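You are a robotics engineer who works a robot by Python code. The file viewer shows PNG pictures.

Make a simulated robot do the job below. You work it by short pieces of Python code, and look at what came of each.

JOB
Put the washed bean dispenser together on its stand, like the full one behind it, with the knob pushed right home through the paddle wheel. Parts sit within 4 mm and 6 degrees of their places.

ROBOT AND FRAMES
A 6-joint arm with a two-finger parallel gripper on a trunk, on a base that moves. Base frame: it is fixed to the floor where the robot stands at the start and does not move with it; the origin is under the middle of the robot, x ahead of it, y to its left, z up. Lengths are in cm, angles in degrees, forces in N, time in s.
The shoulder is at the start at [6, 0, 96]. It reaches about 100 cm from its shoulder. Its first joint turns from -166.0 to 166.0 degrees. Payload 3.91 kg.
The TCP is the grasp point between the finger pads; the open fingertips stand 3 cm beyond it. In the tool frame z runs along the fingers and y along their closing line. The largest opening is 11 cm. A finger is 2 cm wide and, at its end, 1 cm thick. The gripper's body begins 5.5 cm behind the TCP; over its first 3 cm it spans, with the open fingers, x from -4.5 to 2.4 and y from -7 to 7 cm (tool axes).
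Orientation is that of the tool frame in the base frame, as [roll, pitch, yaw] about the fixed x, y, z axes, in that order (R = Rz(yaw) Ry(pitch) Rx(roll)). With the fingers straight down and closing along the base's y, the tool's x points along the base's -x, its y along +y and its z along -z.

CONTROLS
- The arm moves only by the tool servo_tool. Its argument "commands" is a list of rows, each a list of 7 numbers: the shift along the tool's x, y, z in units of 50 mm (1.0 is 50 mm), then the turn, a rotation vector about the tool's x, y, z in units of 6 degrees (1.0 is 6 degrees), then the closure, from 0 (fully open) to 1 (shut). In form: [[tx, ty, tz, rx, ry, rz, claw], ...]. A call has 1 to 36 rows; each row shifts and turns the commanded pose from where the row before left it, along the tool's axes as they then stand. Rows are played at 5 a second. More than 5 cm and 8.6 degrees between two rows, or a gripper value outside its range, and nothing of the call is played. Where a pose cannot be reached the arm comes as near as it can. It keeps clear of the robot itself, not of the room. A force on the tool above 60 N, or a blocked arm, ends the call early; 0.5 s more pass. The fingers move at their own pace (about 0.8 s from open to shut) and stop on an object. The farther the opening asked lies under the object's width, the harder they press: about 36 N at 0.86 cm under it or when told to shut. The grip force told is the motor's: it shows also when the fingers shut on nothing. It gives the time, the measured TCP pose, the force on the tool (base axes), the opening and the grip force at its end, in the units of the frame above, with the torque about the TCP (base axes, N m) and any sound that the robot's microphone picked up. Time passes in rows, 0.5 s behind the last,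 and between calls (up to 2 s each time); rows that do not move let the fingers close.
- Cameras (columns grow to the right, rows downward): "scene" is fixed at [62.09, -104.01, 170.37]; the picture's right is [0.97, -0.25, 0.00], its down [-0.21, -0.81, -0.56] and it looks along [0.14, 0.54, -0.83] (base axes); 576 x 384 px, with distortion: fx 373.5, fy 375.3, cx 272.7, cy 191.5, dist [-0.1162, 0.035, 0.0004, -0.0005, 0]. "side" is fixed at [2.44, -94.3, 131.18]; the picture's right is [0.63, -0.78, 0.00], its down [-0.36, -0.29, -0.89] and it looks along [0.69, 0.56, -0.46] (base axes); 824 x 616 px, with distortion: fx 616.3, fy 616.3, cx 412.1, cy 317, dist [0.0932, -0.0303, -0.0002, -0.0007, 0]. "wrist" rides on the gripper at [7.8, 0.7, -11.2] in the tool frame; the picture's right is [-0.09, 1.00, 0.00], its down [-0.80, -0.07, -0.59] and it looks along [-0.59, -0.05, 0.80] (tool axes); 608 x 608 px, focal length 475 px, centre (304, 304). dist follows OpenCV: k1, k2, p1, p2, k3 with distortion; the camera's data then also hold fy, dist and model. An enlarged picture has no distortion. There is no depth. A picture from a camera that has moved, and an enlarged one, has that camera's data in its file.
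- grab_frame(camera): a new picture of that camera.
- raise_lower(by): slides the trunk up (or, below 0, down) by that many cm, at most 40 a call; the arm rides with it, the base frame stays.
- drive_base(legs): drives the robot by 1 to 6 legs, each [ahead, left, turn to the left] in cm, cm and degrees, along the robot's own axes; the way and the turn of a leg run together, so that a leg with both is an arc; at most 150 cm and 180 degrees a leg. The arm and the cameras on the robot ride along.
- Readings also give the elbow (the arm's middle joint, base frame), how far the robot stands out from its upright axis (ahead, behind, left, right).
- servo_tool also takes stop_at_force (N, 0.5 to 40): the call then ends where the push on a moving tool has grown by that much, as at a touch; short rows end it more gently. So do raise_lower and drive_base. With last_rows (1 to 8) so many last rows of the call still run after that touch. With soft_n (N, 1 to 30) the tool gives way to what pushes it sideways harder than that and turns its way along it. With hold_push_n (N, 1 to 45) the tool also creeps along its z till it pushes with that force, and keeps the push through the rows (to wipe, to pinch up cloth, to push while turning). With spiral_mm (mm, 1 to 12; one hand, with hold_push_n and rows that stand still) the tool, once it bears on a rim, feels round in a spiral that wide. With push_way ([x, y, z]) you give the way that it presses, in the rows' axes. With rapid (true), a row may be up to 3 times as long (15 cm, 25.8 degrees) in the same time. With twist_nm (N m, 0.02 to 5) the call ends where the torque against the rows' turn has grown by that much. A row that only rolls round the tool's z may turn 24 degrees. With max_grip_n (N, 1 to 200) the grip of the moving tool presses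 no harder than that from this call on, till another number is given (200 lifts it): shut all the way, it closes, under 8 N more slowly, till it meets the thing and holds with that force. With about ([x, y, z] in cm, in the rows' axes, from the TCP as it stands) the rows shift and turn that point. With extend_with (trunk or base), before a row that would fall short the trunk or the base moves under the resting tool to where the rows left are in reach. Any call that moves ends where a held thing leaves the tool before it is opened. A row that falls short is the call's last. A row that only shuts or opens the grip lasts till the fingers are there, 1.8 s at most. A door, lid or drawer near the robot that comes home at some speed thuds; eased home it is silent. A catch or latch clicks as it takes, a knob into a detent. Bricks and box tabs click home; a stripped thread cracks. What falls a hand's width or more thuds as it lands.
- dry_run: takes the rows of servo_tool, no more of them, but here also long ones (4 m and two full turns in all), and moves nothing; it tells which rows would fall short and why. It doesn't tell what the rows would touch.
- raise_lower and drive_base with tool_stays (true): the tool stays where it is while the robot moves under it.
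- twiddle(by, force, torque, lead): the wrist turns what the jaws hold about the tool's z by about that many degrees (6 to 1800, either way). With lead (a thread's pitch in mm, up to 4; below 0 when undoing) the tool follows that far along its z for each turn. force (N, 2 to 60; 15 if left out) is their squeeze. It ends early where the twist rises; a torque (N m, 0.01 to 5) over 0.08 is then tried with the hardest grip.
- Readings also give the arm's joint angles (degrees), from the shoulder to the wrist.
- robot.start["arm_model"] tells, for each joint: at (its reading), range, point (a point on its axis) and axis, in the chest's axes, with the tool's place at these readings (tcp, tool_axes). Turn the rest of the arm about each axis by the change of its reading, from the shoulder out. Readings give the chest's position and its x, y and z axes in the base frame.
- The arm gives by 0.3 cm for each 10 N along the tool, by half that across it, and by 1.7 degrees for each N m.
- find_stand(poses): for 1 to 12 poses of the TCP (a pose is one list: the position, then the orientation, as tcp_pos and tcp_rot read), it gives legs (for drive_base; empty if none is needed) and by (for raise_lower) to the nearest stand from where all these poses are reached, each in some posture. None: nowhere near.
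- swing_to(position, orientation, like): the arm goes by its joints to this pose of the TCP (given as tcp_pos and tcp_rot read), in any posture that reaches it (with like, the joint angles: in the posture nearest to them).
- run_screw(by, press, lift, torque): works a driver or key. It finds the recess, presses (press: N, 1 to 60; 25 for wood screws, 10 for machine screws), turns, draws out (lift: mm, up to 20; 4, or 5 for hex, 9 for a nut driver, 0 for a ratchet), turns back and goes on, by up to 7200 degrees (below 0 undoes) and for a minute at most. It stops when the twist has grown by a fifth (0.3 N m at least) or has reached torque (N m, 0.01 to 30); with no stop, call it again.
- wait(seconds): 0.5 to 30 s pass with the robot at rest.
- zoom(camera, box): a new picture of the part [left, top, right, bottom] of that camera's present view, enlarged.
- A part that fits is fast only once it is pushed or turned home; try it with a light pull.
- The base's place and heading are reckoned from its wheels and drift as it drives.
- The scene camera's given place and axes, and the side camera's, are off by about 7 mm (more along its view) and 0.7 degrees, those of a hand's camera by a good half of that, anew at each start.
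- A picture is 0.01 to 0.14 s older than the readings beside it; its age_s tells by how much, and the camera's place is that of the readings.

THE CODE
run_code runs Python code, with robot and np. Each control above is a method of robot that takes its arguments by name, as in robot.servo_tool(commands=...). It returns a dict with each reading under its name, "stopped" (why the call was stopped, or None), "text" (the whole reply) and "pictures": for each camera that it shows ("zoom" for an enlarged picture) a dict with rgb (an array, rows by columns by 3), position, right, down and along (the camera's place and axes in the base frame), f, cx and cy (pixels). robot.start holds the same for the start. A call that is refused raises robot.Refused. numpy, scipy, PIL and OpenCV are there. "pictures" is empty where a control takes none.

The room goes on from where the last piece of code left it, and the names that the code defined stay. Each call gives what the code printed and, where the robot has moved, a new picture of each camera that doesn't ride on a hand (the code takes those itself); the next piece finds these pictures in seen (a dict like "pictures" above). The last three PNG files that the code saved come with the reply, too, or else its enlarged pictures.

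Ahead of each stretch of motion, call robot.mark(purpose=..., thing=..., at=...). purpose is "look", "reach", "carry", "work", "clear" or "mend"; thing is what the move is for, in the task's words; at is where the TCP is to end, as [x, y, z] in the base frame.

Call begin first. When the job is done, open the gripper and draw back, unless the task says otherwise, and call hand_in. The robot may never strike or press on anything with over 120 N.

Request:
begin()

```text
The code runs in /workdir/runs/start0.
clock: 0.0
tcp_pos: [43.71, 1.43, 104.56]
tcp_rot: [-180.0, 0.0, -180.0]
wrist_force: [-0.6, -0.4, -0.1]
moment: [-0.05, -0.02, 0.02]
width: 11.0
finger_force: 0.2
joint angles: [-12.1, 11.6, 0.0, 93.3, 0.0, 75.1, 12.1]
elbow: [9.63, 0.88, 138.91]
trunk travel left (down, up): [-37.5, 16.5]
robot x, y, heading: [-0.75, 0.03, 0.0]
stands out: [48.3, 28.0, 28.0, 28.0]
chest position: [0.06, -0.05, 95.92]
chest axes: [[1.0, 0.0, -0.0004], [0.0, 1.0, -0.0001], [0.0004, 0.0001, 1.0]]
at 0 s; pictures: scene, side
```

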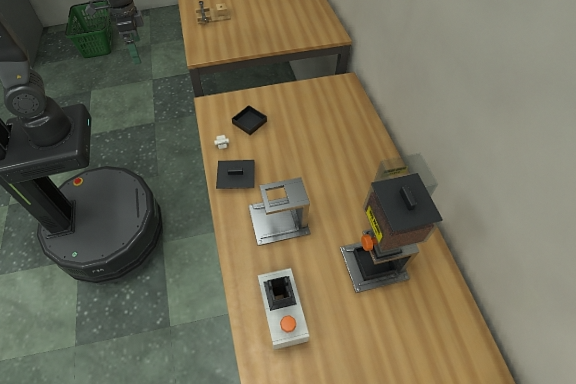

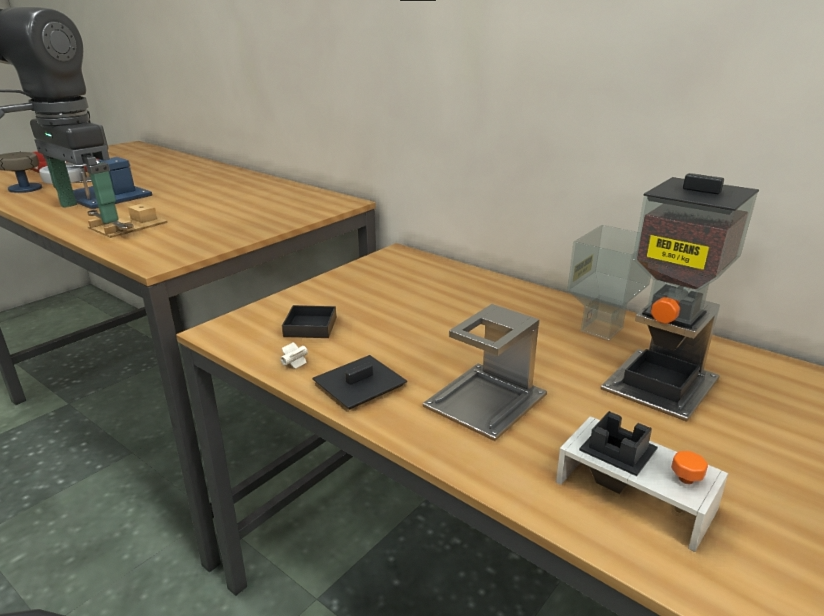

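```python
import os, json
from PIL import Image
print(robot.start.keys())
print(robot.start['arm_model'])
for k,v in robot.start['pictures'].items():
    print(k,{a:b for a,b in v.items() if a!='rgb'})
def save(p,name):
    Image.fromarray(np.asarray(p['rgb']).astype('uint8')).save(name)
Z={}
def zm(cam,box,name):
    r=robot.zoom(camera=cam,box=box)
    p=r['pictures']['zoom']; Z[name]=p
    save(p,name+'.png')
    print(name,p['rgb'].shape,{a:b for a,b in p.items() if a!='rgb'})
    return p
zm('side',[560,160,780,430],'s_full')
zm('side',[545,390,745,560],'s_rack')
zm('side',[265,285,425,425],'s_small')
```

```text
dict_keys(['stopped', 'text', 'clock', 'tcp_pos', 'tcp_rot', 'wrist_force', 'moment', 'width', 'finger_force', 'joint angles', 'elbow', 'trunk travel left (down, up)', 'robot x, y, heading', 'stands out', 'chest position', 'chest axes', 'pictures', 'arm_model'])
{'at': [-12.09, 11.61, 0.0, 93.33, 0.0, 75.06, 12.08], 'range': [[-164.0, 164.0], [-84.0, 118.0], [0.0, 0.0], [2.0, 152.0], [-164.0, 164.0], [-115.0, 115.0], [-172.0, 172.0]], 'point': [[5.97, -0.01, -17.99], [5.96, -0.01, 0.01], [8.49, 0.53, 12.65], [9.61, 0.77, 43.14], [19.24, 2.83, 35.35], [43.73, 1.42, 29.05], [43.74, 1.42, 22.05]], 'axis': [[0.0004, 0.0001, -1.0], [-0.2094, 0.9778, 0.0], [0.0, 0.0, 0.0], [-0.2094, 0.9778, 0.0], [0.9449, 0.2024, -0.2574], [-0.2095, 0.9778, 0.0], [0.0005, 0.0001, -1.0]], 'slides': [False, False, False, False, False, False, False], 'tcp': [43.74, 1.42, 8.55], 'tool_axes': [[-1.0, -0.0002, -0.0005], [-0.0002, 1.0, 0.0001], [0.0005, 0.0001, -1.0]]}
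scene {'position': array([  62.09, -104.01,  170.37]), 'right': array([ 0.969 , -0.2469,  0.    ]), 'down': array([-0.2052, -0.8056, -0.5558]), 'along': array([ 0.1372,  0.5386, -0.8313]), 'f': 373.5, 'cx': 272.7, 'cy': 191.5, 'fy': 375.3, 'dist': array([-0.1162,  0.035 ,  0.0004, -0.0005,  0.    ]), 'model': 'radial', 'age_s': 0.076}
wrist {'position': array([ 36.01,   2.17, 115.77]), 'right': array([0.0872, 0.9962, 0.0018]), 'down': array([ 0.801 , -0.0711,  0.5944]), 'along': array([ 0.5923, -0.0504, -0.8042]), 'f': 474.9, 'cx': 304.0, 'cy': 304.0, 'age_s': 0.095}
side {'position': array([  2.44, -94.3 , 131.18]), 'right': array([ 0.6254, -0.7803,  0.    ]), 'down': array([-0.3577, -0.2867, -0.8887]), 'along': array([ 0.6935,  0.5558, -0.4584]), 'f': 616.3, 'cx': 412.1, 'cy': 317.0, 'fy': 616.3, 'dist': array([ 0.0932, -0.0303, -0.0002, -0.0007,  0.    ]), 'model': 'radial', 'age_s': 0.08}
s_full (613, 824, 3) {'position': array([  2.44, -94.3 , 131.18]), 'right': array([ 0.6254, -0.7803,  0.    ]), 'down': array([-0.3577, -0.2867, -0.8887]), 'along': array([ 0.6935,  0.5558, -0.4584]), 'f': 1413.1, 'cx': -131.8, 'cy': 356.0, 'age_s': 0.08}
s_rack (613, 824, 3) {'position': array([  2.44, -94.3 , 131.18]), 'right': array([ 0.6254, -0.7803,  0.    ]), 'down': array([-0.3577, -0.2867, -0.8887]), 'along': array([ 0.6935,  0.5558, -0.4584]), 'f': 2252.7, 'cx': -421.5, 'cy': -260.8, 'age_s': 0.08}
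s_small (613, 824, 3) {'position': array([  2.44, -94.3 , 131.18]), 'right': array([ 0.6254, -0.7803,  0.    ]), 'down': array([-0.3577, -0.2867, -0.8887]), 'along': array([ 0.6935,  0.5558, -0.4584]), 'f': 2706.0, 'cx': 704.5, 'cy': 140.3, 'age_s': 0.08}
at 0 s; pictures: s_full.png, s_rack.png, s_small.png
```

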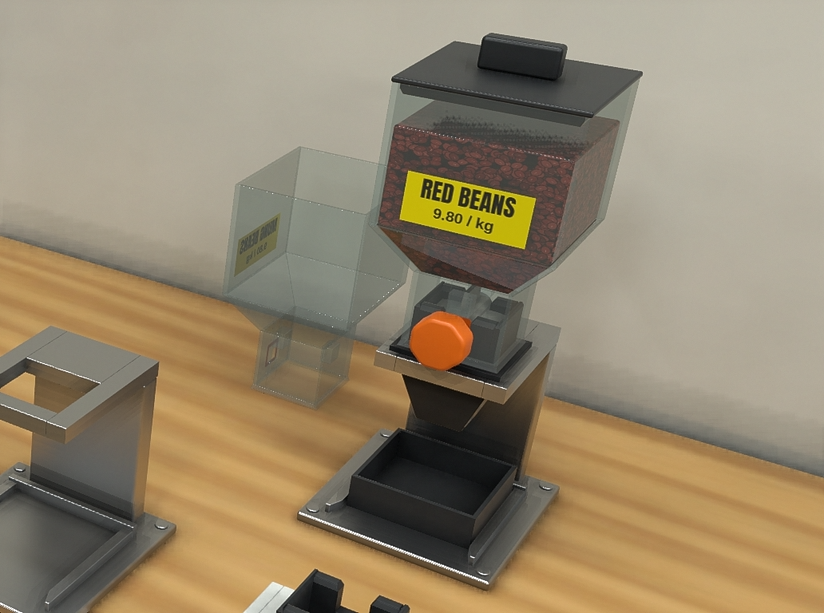

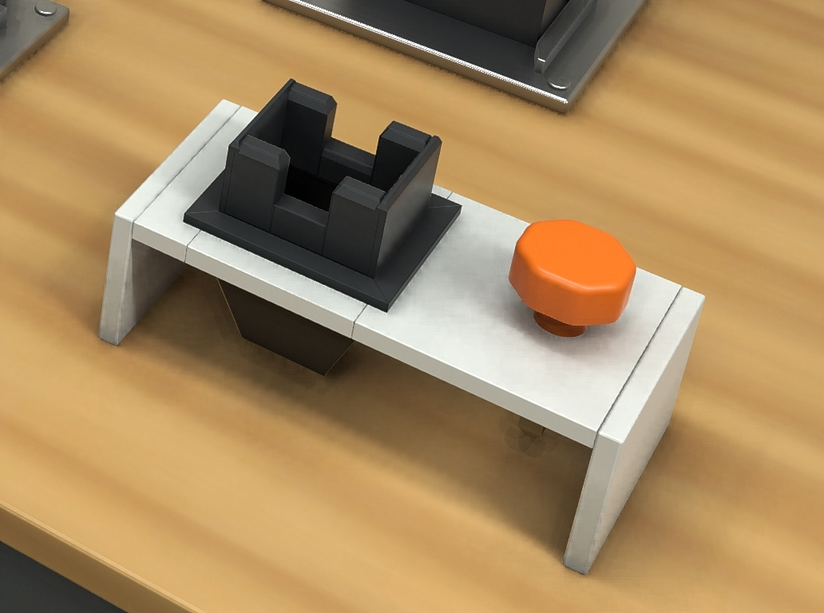

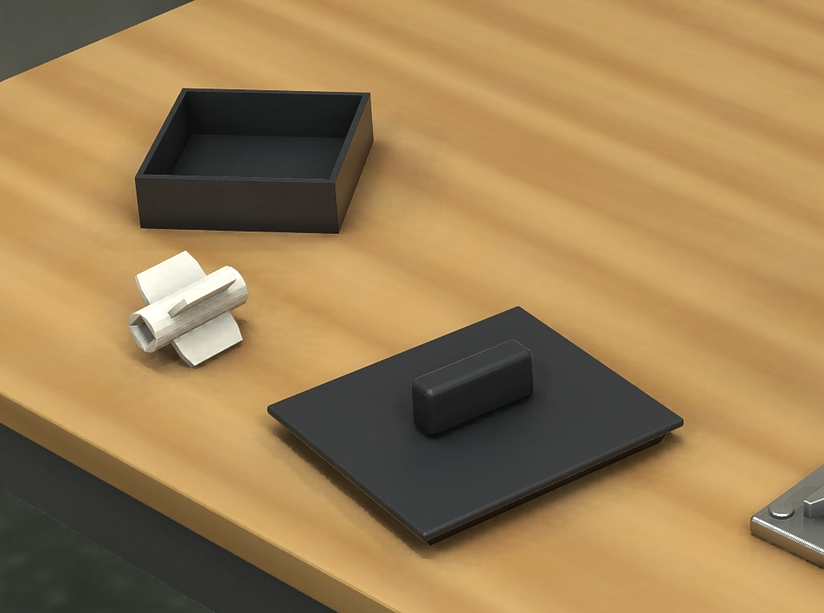

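```python
zm('scene',[325,140,465,300],'c_full')
zm('scene',[235,255,335,355],'c_rack')
zm('scene',[200,95,320,255],'c_small')
```

```text
c_full (384, 576, 3) {'position': array([  62.09, -104.01,  170.37]), 'right': array([ 0.969 , -0.2469,  0.    ]), 'down': array([-0.2052, -0.8056, -0.5558]), 'along': array([ 0.1372,  0.5386, -0.8313]), 'f': 867.7, 'cx': -5.5, 'cy': 123.1, 'age_s': 0.076}
c_rack (384, 576, 3) {'position': array([  62.09, -104.01,  170.37]), 'right': array([ 0.969 , -0.2469,  0.    ]), 'down': array([-0.2052, -0.8056, -0.5558]), 'along': array([ 0.1372,  0.5386, -0.8313]), 'f': 1387.8, 'cx': 240.7, 'cy': -235.9, 'age_s': 0.076}
c_small (384, 576, 3) {'position': array([  62.09, -104.01,  170.37]), 'right': array([ 0.969 , -0.2469,  0.    ]), 'down': array([-0.2052, -0.8056, -0.5558]), 'along': array([ 0.1372,  0.5386, -0.8313]), 'f': 891.8, 'cx': 318.6, 'cy': 232.0, 'age_s': 0.076}
at 0 s; pictures: c_full.png, c_rack.png, c_small.png
```

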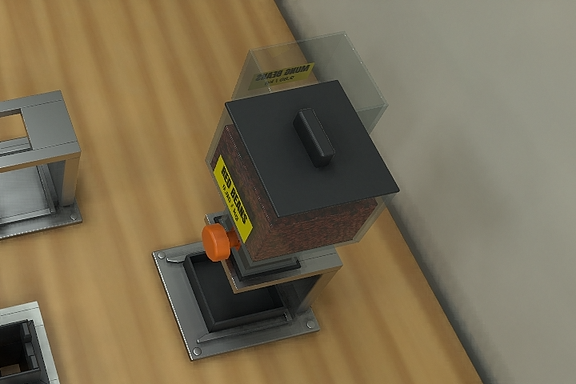

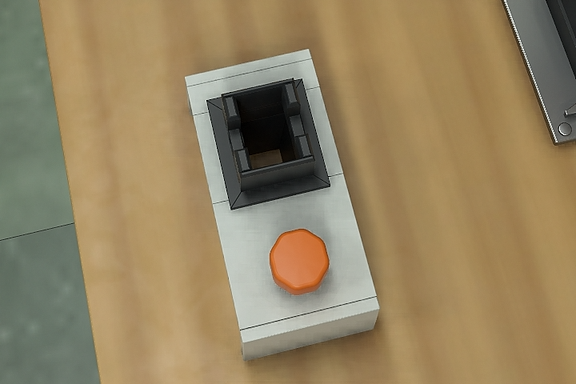

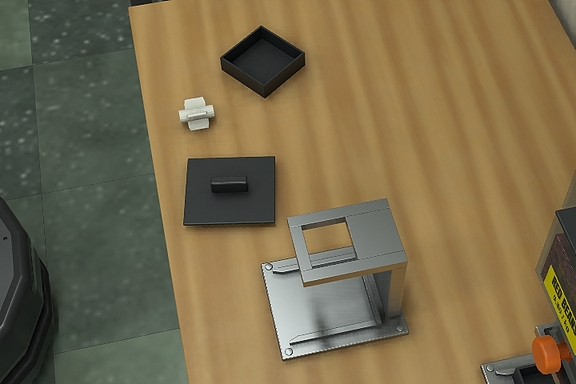

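```python
zm('side',[410,290,560,445],'s_stand')
zm('side',[555,215,665,350],'s_hopper')
zm('side',[625,265,735,375],'s_mid')
```

```text
s_stand (613, 824, 3) {'position': array([  2.44, -94.3 , 131.18]), 'right': array([ 0.6254, -0.7803,  0.    ]), 'down': array([-0.3577, -0.2867, -0.8887]), 'along': array([ 0.6935,  0.5558, -0.4584]), 'f': 2445.8, 'cx': 124.1, 'cy': 107.0, 'age_s': 0.08}
s_hopper (613, 824, 3) {'position': array([  2.44, -94.3 , 131.18]), 'right': array([ 0.6254, -0.7803,  0.    ]), 'down': array([-0.3577, -0.2867, -0.8887]), 'along': array([ 0.6935,  0.5558, -0.4584]), 'f': 2816.9, 'cx': -482.4, 'cy': 462.8, 'age_s': 0.08}
s_mid (613, 824, 3) {'position': array([  2.44, -94.3 , 131.18]), 'right': array([ 0.6254, -0.7803,  0.    ]), 'down': array([-0.3577, -0.2867, -0.8887]), 'along': array([ 0.6935,  0.5558, -0.4584]), 'f': 3470.9, 'cx': -1071.8, 'cy': 289.7, 'age_s': 0.08}
at 0 s; pictures: s_stand.png, s_hopper.png, s_mid.png
```

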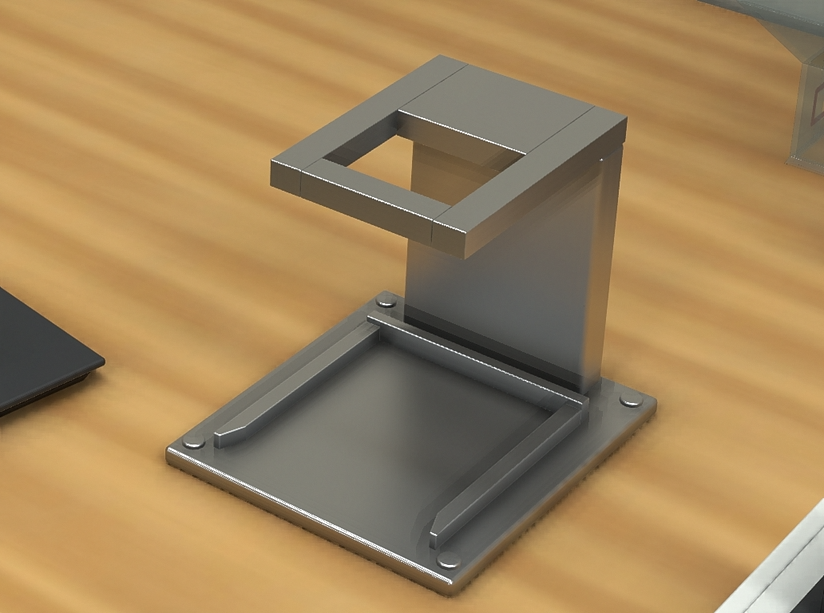

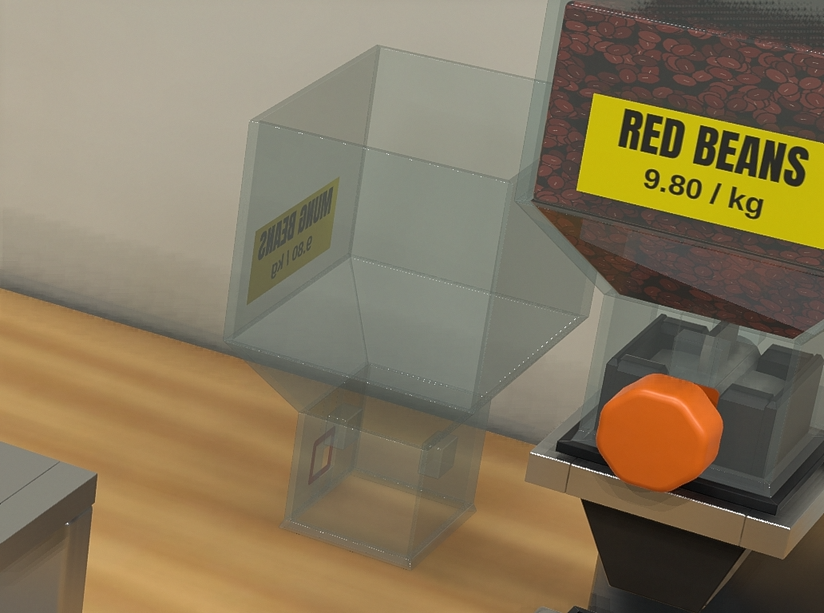

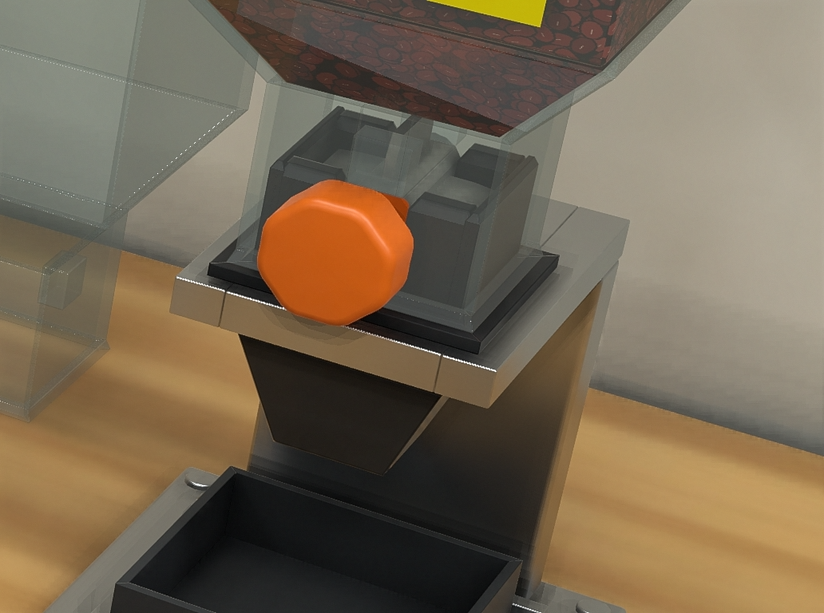

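```python
zm('side',[274,336,314,376],'s_wheel')
zm('side',[655,440,735,540],'s_knob')
r=robot.grab_frame(camera='wrist'); save(r['pictures']['wrist'],'w0.png')
print({a:b for a,b in r['pictures']['wrist'].items() if a!='rgb'})
```

```text
s_wheel (613, 824, 3) {'position': array([  2.44, -94.3 , 131.18]), 'right': array([ 0.6254, -0.7803,  0.    ]), 'down': array([-0.3577, -0.2867, -0.8887]), 'along': array([ 0.6935,  0.5558, -0.4584]), 'f': 9471.2, 'cx': 2218.6, 'cy': -290.6, 'age_s': 0.08}
s_knob (613, 824, 3) {'position': array([  2.44, -94.3 , 131.18]), 'right': array([ 0.6254, -0.7803,  0.    ]), 'down': array([-0.3577, -0.2867, -0.8887]), 'along': array([ 0.6935,  0.5558, -0.4584]), 'f': 3857.2, 'cx': -1318.5, 'cy': -751.8, 'age_s': 0.08}
{'position': array([ 36.01,   2.17, 115.77]), 'right': array([0.0872, 0.9962, 0.0018]), 'down': array([ 0.801 , -0.0711,  0.5944]), 'along': array([ 0.5923, -0.0504, -0.8042]), 'f': 474.9, 'cx': 304.0, 'cy': 304.0, 'age_s': 0.095}
at 0 s; pictures: s_wheel.png, s_knob.png, w0.png
```

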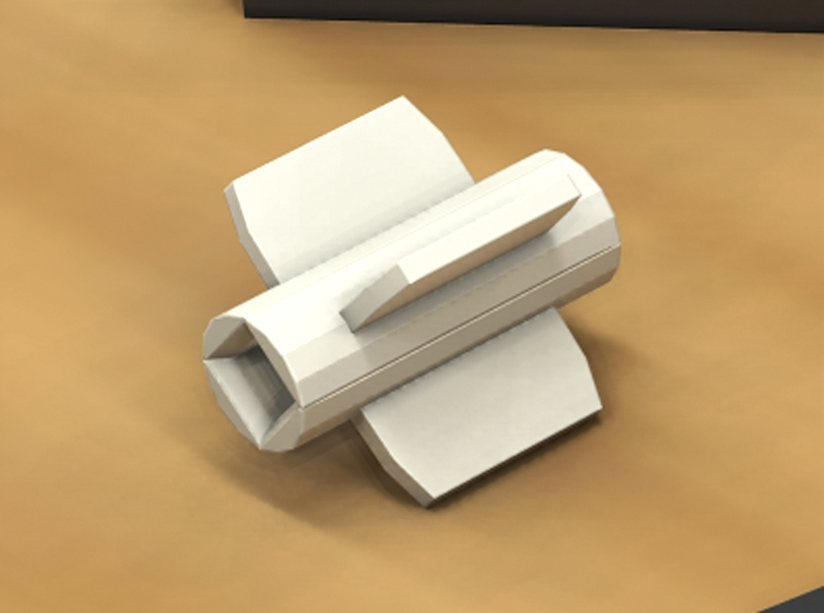

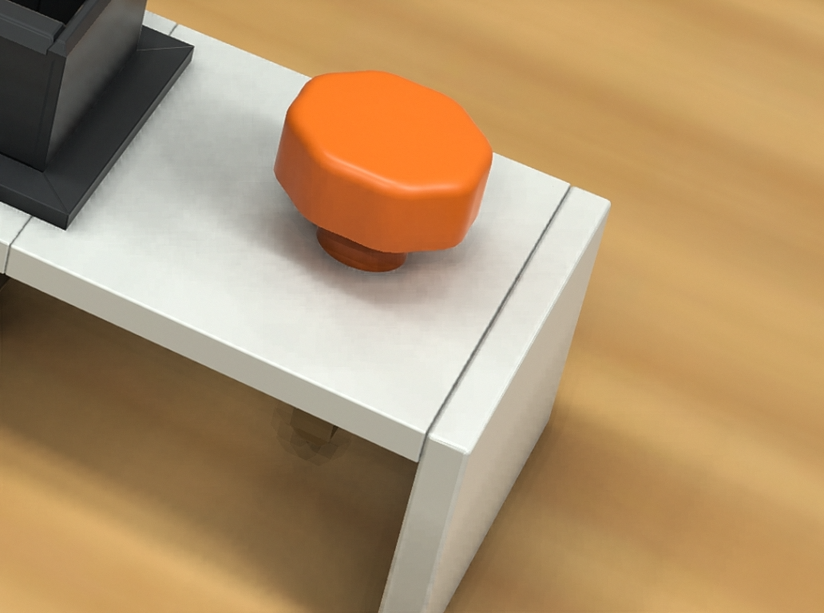

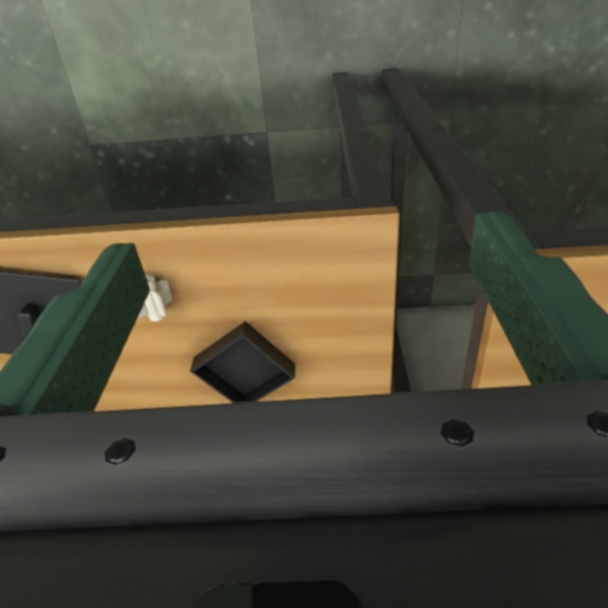

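```python
import cv2
def ray(p,uv):
    u,v=uv
    if 'dist' in p and p.get('dist') is not None:
        K=np.array([[p['f'],0,p['cx']],[0,p.get('fy',p['f']),p['cy']],[0,0,1]])
        x,y=cv2.undistortPoints(np.array([[[u,v]]],float),K,np.array(p['dist'])).ravel()
    else:
        x,y=(u-p['cx'])/p['f'],(v-p['cy'])/p['f']
    d=np.array(p['right'])*x+np.array(p['down'])*y+np.array(p['along'])
    return np.array(p['position'],float),d/np.linalg.norm(d)
def tri(*obs):
    A=np.zeros((3,3));b=np.zeros(3);rs=[]
    for p,uv in obs:
        if isinstance(p,str):p=Z[p]
        o,d=ray(p,uv);M=np.eye(3)-np.outer(d,d);A+=M;b+=M@o;rs.append((o,M))
    X=np.linalg.solve(A,b)
    return X.round(2),[round(float(np.linalg.norm(M@(X-o))),2) for o,M in rs]
def onz(p,uv,z):
    if isinstance(p,str):p=Z[p]
    o,d=ray(p,uv);return (o+d*(z-o[2])/d[2]).round(2)
def proj(p,X):
    if isinstance(p,str):p=Z[p]
    d=np.array(X)-p['position'];z=d@p['along']
    return np.array([p['cx']+p['f']*(d@p['right'])/z,p['cy']+p['f']*(d@p['down'])/z])
print('stand top FL',tri(('s_stand',(271,160)),('c_small',(288,217))))
print('stand top BL',tri(('s_stand',(440,55)),('c_small',(387,199))))
print('stand top BR',tri(('s_stand',(627,117)),('c_small',(407,260))))
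print('stand top FR',tri(('s_stand',(466,233)),('c_small',(302,281))))
print('stand base FL',tri(('s_stand',(166,450)),('c_small',(262,263))))
print('stand base FR',tri(('s_stand',(452,585)),('c_small',(283,359))))
print('stand base BR',tri(('s_stand',(657,398)),('c_small',(409,332))))
print('lid',tri(('s_small',(268,408)),('c_small',(188,158))),tri(('s_small',(519,306)),('c_small',(275,156))),tri(('s_small',(684,421)),('c_small',(275,223))),tri(('s_small',(426,538)),('c_small',(183,225))))
print('tray',tri(('s_small',(136,178)),('c_small',(220,57))),tri(('s_small',(182,88)),('c_small',(261,25))),tri(('s_small',(371,92)),('c_small',(305,53))),tri(('s_small',(336,182)),('c_small',(264,86))))
print('wheel',tri(('s_small',(188,308)),('c_small',(197,114))))
print('knob',tri(('s_rack',(573,252)),('c_rack',(299,259))))
print('flange',tri(('s_rack',(184,214)),('c_rack',(207,99))),tri(('s_rack',(388,304)),('c_rack',(231,208))),tri(('s_rack',(461,205)),('c_rack',(330,185))))
print('hopper top',tri(('s_hopper',(250,121)),('c_full',(249,51))),tri(('s_hopper',(378,45)),('c_full',(346,31))))
print('full lid',tri(('s_full',(391,78)),('c_full',(225,102))),tri(('s_full',(591,113)),('c_full',(277,216))),tri(('s_full',(643,72)),('c_full',(399,190))))
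print('full knob',tri(('s_full',(439,341)),('c_full',(211,243))))
```

```text
stand top FL (array([ 73.31, -45.17,  84.33]), [0.13, 0.13])
stand top BL (array([ 85.27, -45.63,  84.55]), [0.18, 0.18])
stand top BR (array([ 84.98, -54.66,  84.7 ]), [0.01, 0.01])
stand top FR (array([ 72.82, -54.41,  84.65]), [0.02, 0.02])
stand base FL (array([ 70.11, -42.39,  70.85]), [0.04, 0.04])
stand base FR (array([ 69.64, -56.75,  71.14]), [0.01, 0.01])
stand base BR (array([ 85.57, -57.19,  71.6 ]), [0.03, 0.03])
lid (array([ 63.61, -22.75,  71.16]), [0.15, 0.15]) (array([ 75.6 , -25.63,  71.44]), [0.18, 0.18]) (array([ 73.07, -36.83,  71.44]), [0.19, 0.19]) (array([ 61.04, -34.06,  71.28]), [0.13, 0.13])
tray (array([71.54, -5.79, 72.7 ]), [0.24, 0.24]) (array([79.01, -0.56, 72.77]), [0.29, 0.29]) (array([84.18, -8.36, 72.98]), [0.29, 0.29]) (array([ 76.72, -13.49,  72.93]), [0.21, 0.21])
wheel (array([ 66.2 , -15.28,  71.76]), [0.3, 0.3])
knob (array([ 71.28, -82.92,  79.98]), [0.06, 0.06])
flange (array([ 68.29, -70.29,  77.12]), [0.09, 0.09]) (array([ 68.07, -78.06,  77.25]), [0.13, 0.13]) (array([ 74.85, -78.23,  77.42]), [0.09, 0.09])
hopper top (array([106.74, -49.52,  90.46]), [0.19, 0.19]) (array([119.18, -49.61,  90.46]), [0.14, 0.14])
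full lid (array([ 94.  , -64.6 , 105.06]), [0.07, 0.07]) (array([ 93.56, -76.83, 105.28]), [0.0, 0.0]) (array([104.7 , -77.16, 105.37]), [0.02, 0.02])
full knob (array([ 93.91, -70.83,  87.95]), [0.01, 0.01])
at 0 s; pictures: none, as the robot has not moved
```

```python
def zq(cam,c,half,name,up=1):
    asp=(824/616) if cam=='side' else (1.5 if cam=='scene' else 1)
    box=[c[0]-half*asp,c[1]-half,c[0]+half*asp,c[1]+half]
    r=robot.zoom(camera=cam,box=[float(b) for b in box])
    p=dict(r['pictures']['zoom'])
    if up!=1:
        p['rgb']=cv2.resize(np.asarray(p['rgb']),None,fx=up,fy=up,interpolation=cv2.INTER_CUBIC)
        p['f']*=up;p['cx']=(p['cx']+.5)*up-.5;p['cy']=(p['cy']+.5)*up-.5
    Z[name]=p; save(p,name+'.png'); return p
def gam(name,g=0.55):
    a=(255*(np.asarray(Z[name]['rgb'])/255.)**g).astype('uint8');Image.fromarray(a).save(name+'.png')
zq('side',(617,452),46,'s_ch');gam('s_ch')
zq('scene',(280,293),24,'c_ch',1.5);gam('c_ch')
zq('side',(75,140),100,'s_grip');gam('s_grip',0.7)
```

```text
Traceback (most recent call last):
  File "code6", line 15, in <module>
    zq('side',(75,140),100,'s_grip');gam('s_grip',0.7)
    ~~^^^^^^^^^^^^^^^^^^^^^^^^^^^^^^
  File "code6", line 5, in zq
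    r=robot.zoom(camera=cam,box=[float(b) for b in box])
Refused: -58.76623376623377 is not a number from 0 to 824
at 0 s; pictures: s_ch.png, c_ch.png
```

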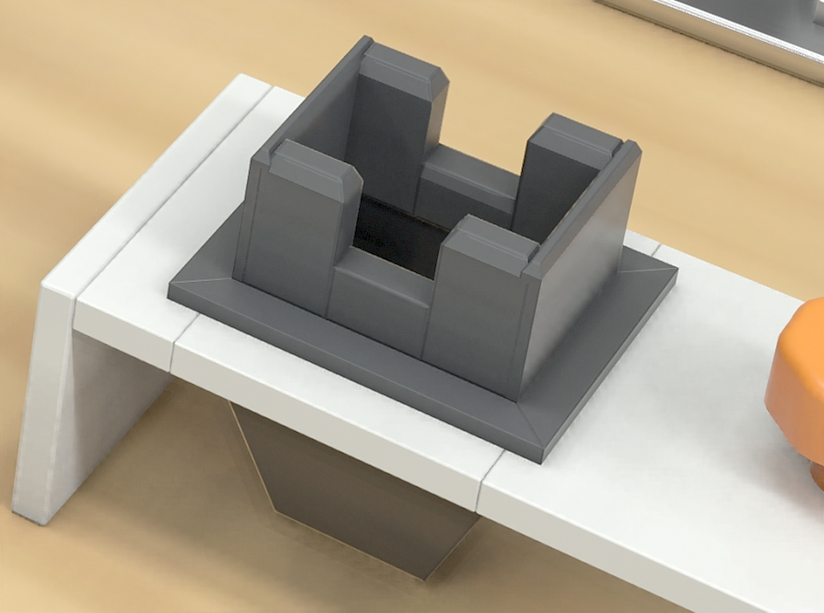

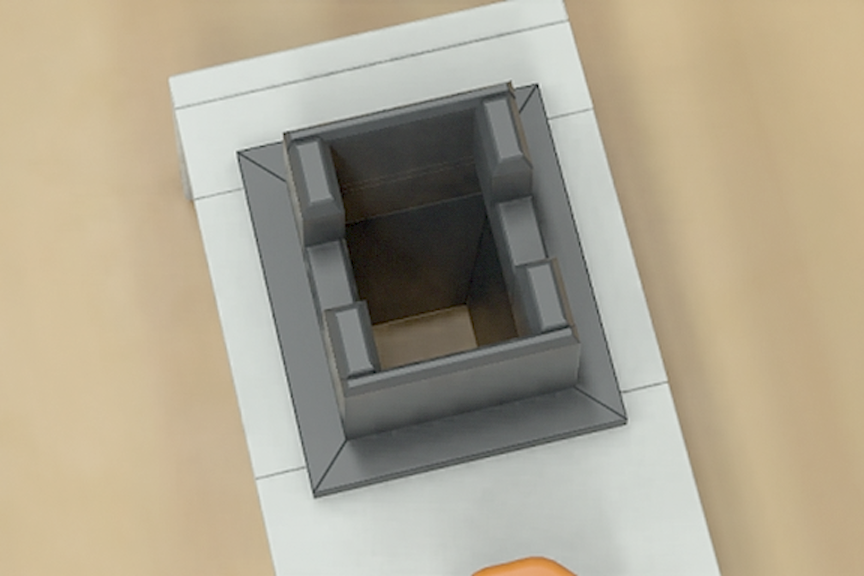

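```python
P={}
def T(n,*obs):
    X,e=tri(*obs);P[n]=(X,obs);print(n,X,e);return X
T('fl_FL',('s_ch',(168,283)),('c_ch',(237,152)))
T('fl_FR',('s_ch',(544,449)),('c_ch',(314,491)))
T('fl_BR',('s_ch',(678,268)),('c_ch',(627,419)))
T('hb_FR',('s_ch',(518,401)),('c_ch',(346,439)))
T('hb_BR',('s_ch',(619,271)),('c_ch',(576,386)))
T('ht_FL',('s_ch',(252,158)),('c_ch',(284,133)))
T('ht_BL',('s_ch',(365,36)),('c_ch',(511,82)))
T('ht_BR',('s_ch',(641,152)),('c_ch',(580,340)))
T('ht_FR',('s_ch',(541,280)),('c_ch',(345,393)))
T('notchF_L',('s_ch',(334,267)),('c_ch',(306,247)))
T('notchB_L',('s_ch',(440,143)),('c_ch',(531,196)))
T('notchB_Li',('s_ch',(422,165)),('c_ch',(497,203)))
T('notchF_Li',('s_ch',(353,245)),('c_ch',(342,239)))
T('rack_FL',('s_ch',(42,284)),('c_ch',(169,77)))
print(onz('s_ch',(334,267),P['notchF_L'][0][2]),onz('s_ch',(429,308),P['notchF_L'][0][2]))
print(onz('s_ch',(233,278),P['hb_FR'][0][2]))
zq('side',(130,130),95,'s_grip');gam('s_grip',0.7)
zq('side',(494,328),36,'s_top')
zq('scene',(284,194),22,'c_top',1.5)
```

```text
fl_FL [ 68.23 -70.34  77.19] [0.05, 0.05]
fl_FR [ 68.06 -78.06  77.28] [0.14, 0.14]
fl_BR [ 74.87 -78.23  77.4 ] [0.1, 0.1]
hb_FR [ 68.98 -77.19  77.37] [0.13, 0.13]
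hb_BR [ 74.01 -77.32  77.42] [0.12, 0.12]
ht_FL [ 69.1  -71.31  80.28] [0.06, 0.06]
ht_BL [ 74.07 -71.5   80.52] [0.07, 0.07]
ht_BR [ 73.98 -77.26  80.4 ] [0.12, 0.12]
ht_FR [ 68.98 -77.14  80.32] [0.15, 0.15]
notchF_L [ 69.08 -73.27  78.56] [0.07, 0.07]
notchB_L [ 74.04 -73.42  78.71] [0.06, 0.06]
notchB_Li [ 73.31 -73.35  78.56] [0.07, 0.07]
notchF_Li [ 69.86 -73.32  78.64] [0.07, 0.07]
rack_FL [ 67.19 -68.11  76.7 ] [0.07, 0.07]
[ 69.05 -73.35  78.56] [ 69.02 -75.31  78.56]
[ 68.95 -71.43  77.37]
at 0 s; pictures: s_grip.png, s_top.png, c_top.png
```

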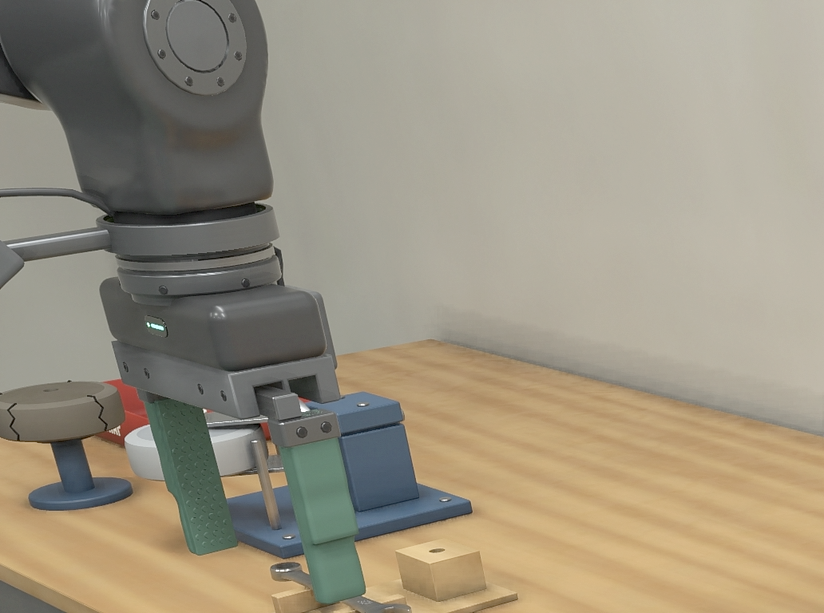

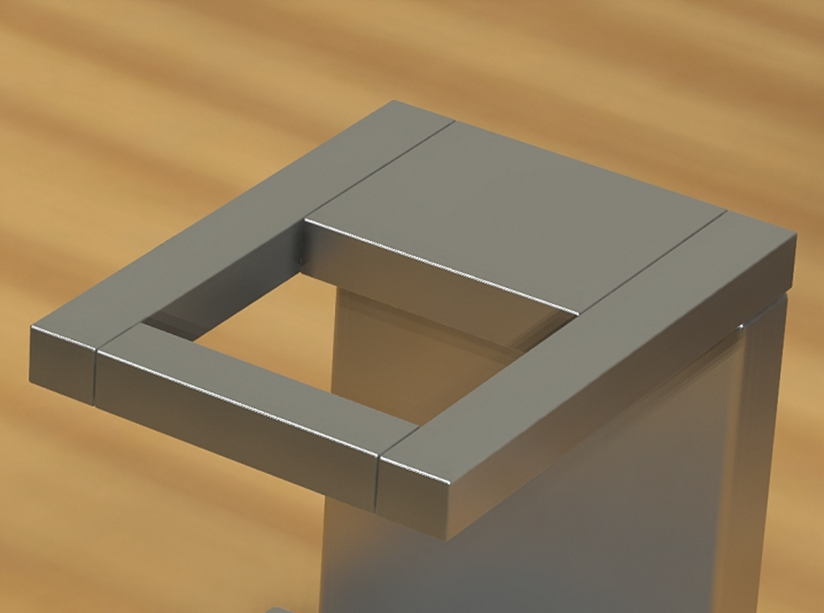

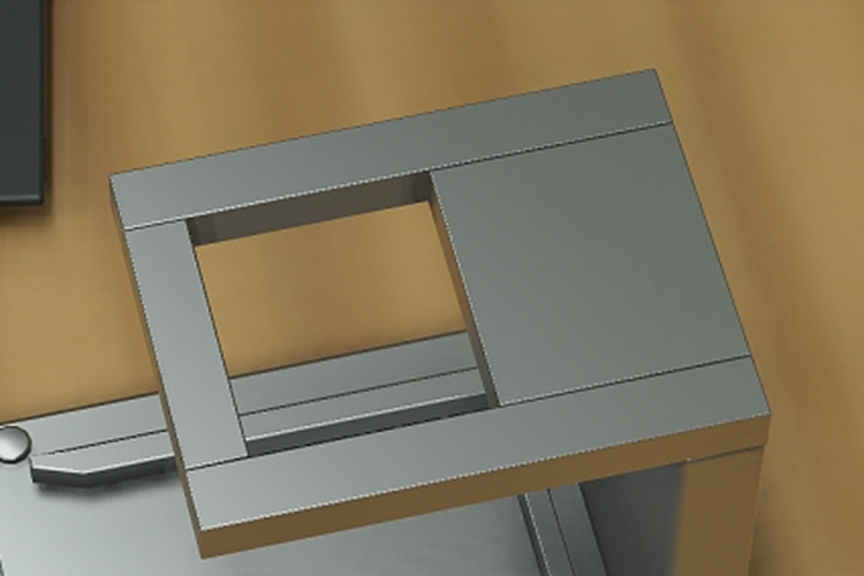

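```python
T('st_FL',('s_top',(30,326)),('c_top',(110,176)))
T('st_BL',('s_top',(394,99)),('c_top',(655,69)))
T('st_BR',('s_top',(797,234)),('c_top',(770,412)))
T('st_FR',('s_top',(449,484)),('c_top',(199,531)))
T('ho_FL',('s_top',(141,323)),('c_top',(186,219)))
T('ho_BL',('s_top',(304,219)),('c_top',(430,171)))
T('ho_BR',('s_top',(579,315)),('c_top',(498,406)))
T('ho_FR',('s_top',(419,426)),('c_top',(248,456)))
T('st_FRb',('s_top',(446,541)),('c_top',(203,558)))
zq('side',(603,315),30,'s_neck');gam('s_neck',1.2)
zq('scene',(405,178),34,'c_hop',1.5)
zq('side',(610,262),45,'s_hop')
```

```text
st_FL [ 73.16 -45.27  84.43] [0.14, 0.14]
st_BL [ 85.22 -45.59  84.64] [0.13, 0.13]
st_BR [ 85.   -54.7   84.69] [0.05, 0.05]
st_FR [ 72.91 -54.43  84.54] [0.08, 0.08]
ho_FL [ 74.47 -46.83  84.49] [0.11, 0.11]
ho_BL [ 79.81 -46.95  84.55] [0.11, 0.11]
ho_BR [ 79.6  -53.11  84.65] [0.08, 0.08]
ho_FR [ 74.31 -52.95  84.56] [0.08, 0.08]
st_FRb [ 72.99 -54.4   83.33] [0.07, 0.07]
at 0 s; pictures: s_neck.png, c_hop.png, s_hop.png
```

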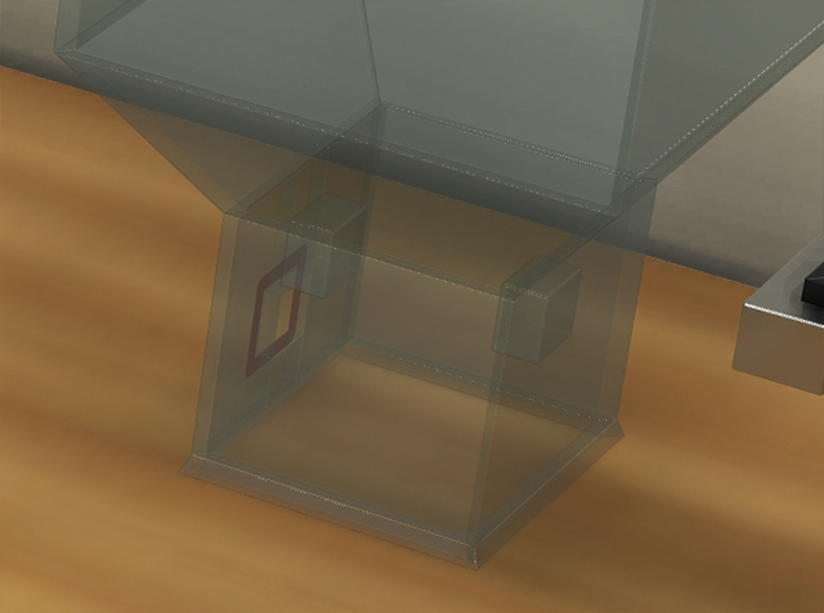

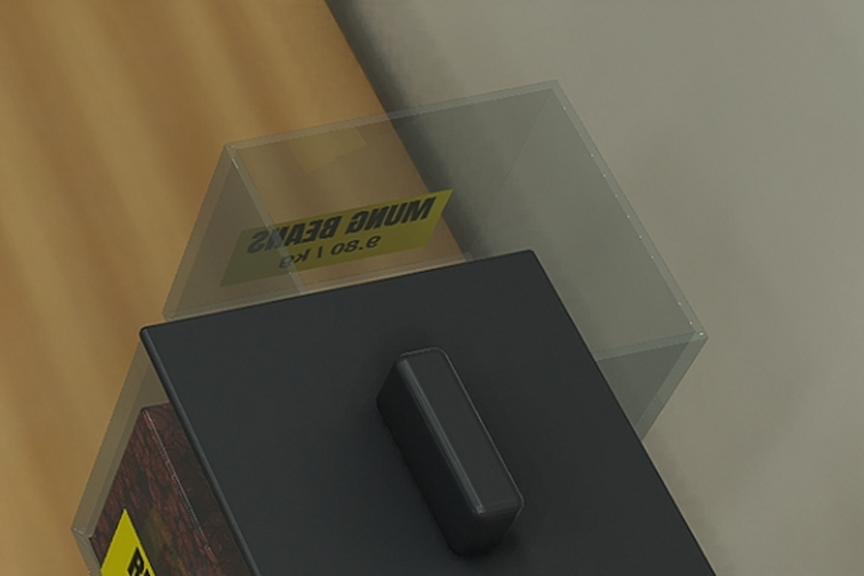

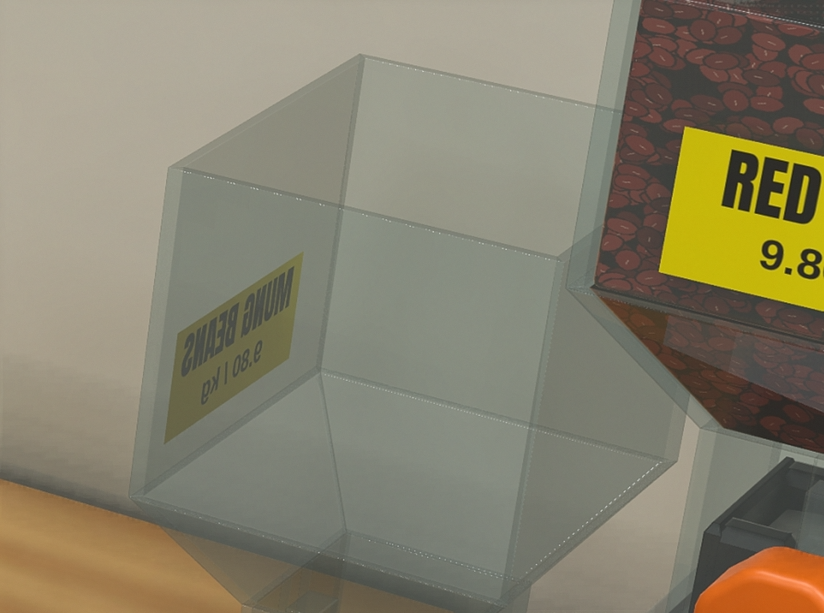

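```python
a=T('hp_FL',('s_hop',(168,167)),('c_hop',(224,144)))
b=T('hp_BL',('s_hop',(360,53)),('c_hop',(556,80)))
zt=(a[2]+b[2])/2
print('hp_FR',onz('s_hop',(560,262),zt),'hp_BR',onz('c_hop',(708,336),zt))
T('hp_FLm',('s_hop',(129,496)),('c_hop',(163,316)))
T('lab1',('s_hop',(303,252)),('c_hop',(454,189)))
T('lab2',('s_hop',(165,444)),('c_hop',(219,286)))
for z in (70,70.5,71):
  print(z,[onz('s_neck',uv,z) for uv in [(180,472),(477,569),(625,436)]])
def ony(p,uv,y):
    if isinstance(p,str):p=Z[p]
    o,d=ray(p,uv);return (o+d*(y-o[1])/d[1]).round(2)
def onx(p,uv,x):
    if isinstance(p,str):p=Z[p]
    o,d=ray(p,uv);return (o+d*(x-o[0])/d[0]).round(2)
zq('scene',(222,142),11,'c_wheel',1.5)
zq('side',(660,378),48,'s_ftray');gam('s_ftray',.7)
zq('scene',(375,268),28,'c_ftray',1.5);gam('c_ftray',.7)
```

```text
hp_FL [106.81 -49.39  90.48] [0.12, 0.12]
hp_BL [118.94 -49.65  90.58] [0.13, 0.13]
hp_FR [106.67 -60.36  90.53] hp_BR [118.74 -60.78  90.53]
hp_FLm [107.01 -49.41  80.45] [0.16, 0.16]
lab1 [117.13 -49.49  84.85] [0.12, 0.12]
lab2 [109.04 -49.35  81.41] [0.07, 0.07]
70 [array([111.62, -51.07,  70.  ]), array([111.56, -57.36,  70.  ]), array([118.72, -57.48,  70.  ])]
70.5 [array([110.72, -51.42,  70.5 ]), array([110.67, -57.66,  70.5 ]), array([117.77, -57.78,  70.5 ])]
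71 [array([109.83, -51.78,  71.  ]), array([109.78, -57.96,  71.  ]), array([116.82, -58.08,  71.  ])]
at 0 s; pictures: c_wheel.png, s_ftray.png, c_ftray.png
```

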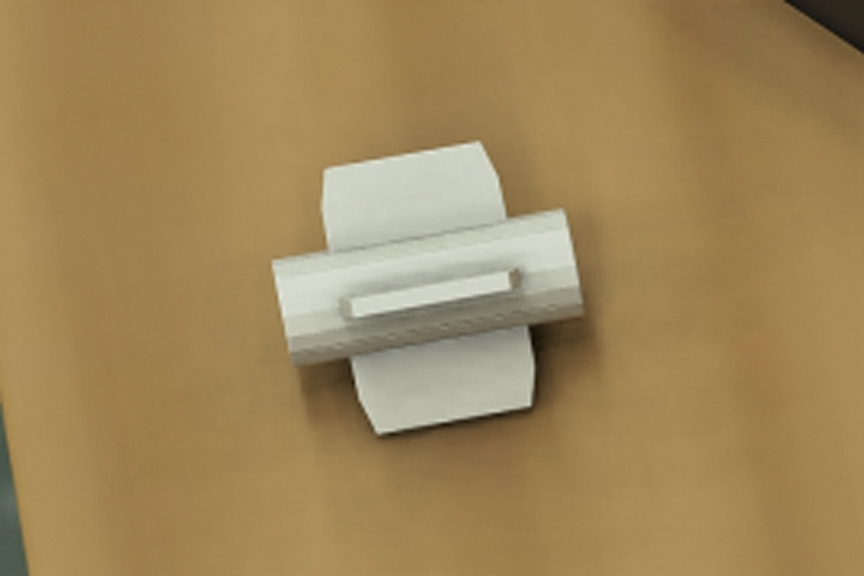

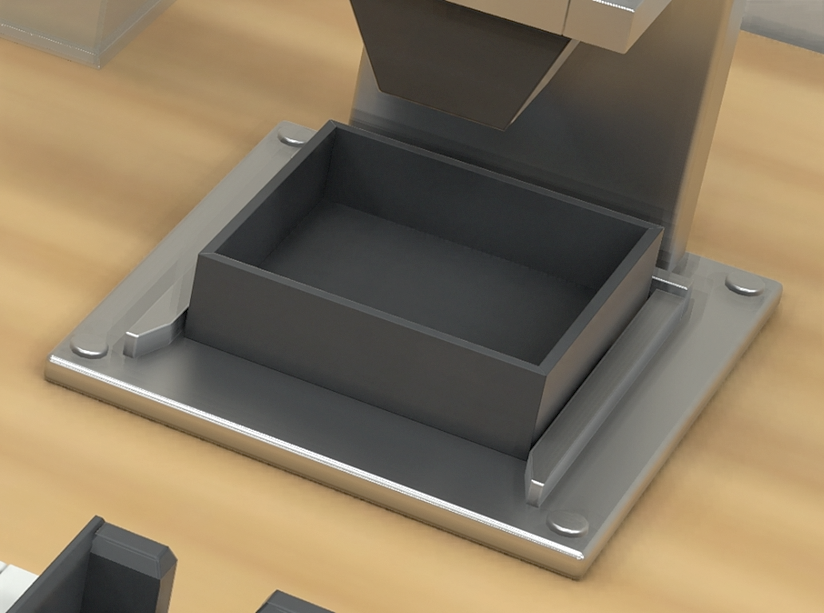

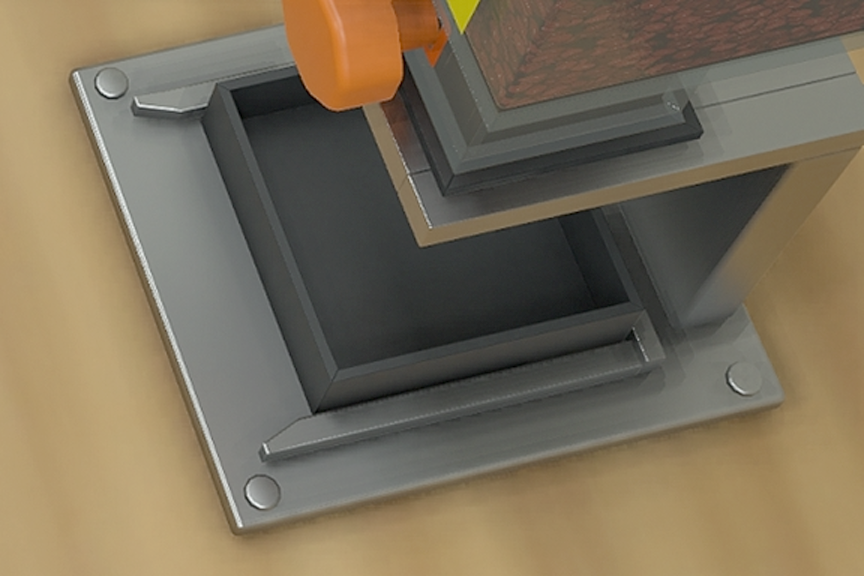

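```python
T('ft_FL',('s_ftray',(199,253)),('c_ftray',(216,83)))
T('ft_FR',('s_ftray',(546,375)),('c_ftray',(333,379)))
T('ft_BR',('s_ftray',(663,228)),('c_ftray',(642,309)))
T('ft_FRb',('s_ftray',(529,458)),('c_ftray',(313,412)))
T('fs_screwFL',('s_ftray',(89,344)),('c_ftray',(110,81)))
T('fs_screwFR',('s_ftray',(568,521)),('c_ftray',(262,491)))
T('fs_screwBR',('s_ftray',(745,284)),('c_ftray',(744,378)))
T('fs_railR',('s_ftray',(537,484)),('c_ftray',(262,448)))
T('fs_railL',('s_ftray',(131,335)),('c_ftray',(135,101)))
T('fs_stopR',('s_ftray',(688,288)),('c_ftray',(648,361)))
T('wh_p1a',('s_wheel',(230,185)),('c_wheel',(325,170)))
T('wh_p1b',('s_wheel',(403,96)),('c_wheel',(480,142)))
T('wh_p2a',('s_wheel',(406,274)),('c_wheel',(353,308)))
T('wh_p2b',('s_wheel',(575,186)),('c_wheel',(510,279)))
T('wh_p3a',('s_wheel',(433,497)),('c_wheel',(377,433)))
T('wh_p3b',('s_wheel',(602,407)),('c_wheel',(532,405)))
T('wh_end',('s_wheel',(254,383)),('c_wheel',(286,313)))
zq('side',(486,400),48,'s_base')
zq('scene',(280,220),27,'c_base',1.5)
zq('side',(309,321),25,'s_tray');gam('s_tray',.7)
```

```text
ft_FL [ 95.58 -66.2   74.56] [0.01, 0.01]
ft_FR [ 95.43 -75.28  74.59] [0.09, 0.09]
ft_BR [104.31 -75.51  74.75] [0.05, 0.05]
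ft_FRb [ 95.4  -75.31  72.09] [0.12, 0.12]
fs_screwFL [ 93.5  -64.38  71.98] [0.03, 0.03]
fs_screwFR [ 93.2  -77.02  72.1 ] [0.08, 0.08]
fs_screwBR [107.32 -77.31  72.19] [0.06, 0.06]
fs_railR [ 93.47 -76.05  72.65] [0.09, 0.09]
fs_railL [ 93.82 -65.35  72.51] [0.02, 0.02]
fs_stopR [104.56 -76.44  73.08] [0.04, 0.04]
wh_p1a [ 64.86 -13.71  73.4 ] [0.26, 0.26]
wh_p1b [ 67.49 -13.86  73.52] [0.26, 0.26]
wh_p2a [ 64.81 -16.87  73.37] [0.23, 0.23]
wh_p2b [ 67.45 -16.93  73.41] [0.22, 0.22]
wh_p3a [ 64.83 -16.94  70.26] [0.23, 0.23]
wh_p3b [ 67.48 -17.03  70.3 ] [0.22, 0.22]
wh_end [ 63.74 -15.18  71.7 ] [0.25, 0.25]
at 0 s; pictures: s_base.png, c_base.png, s_tray.png
```

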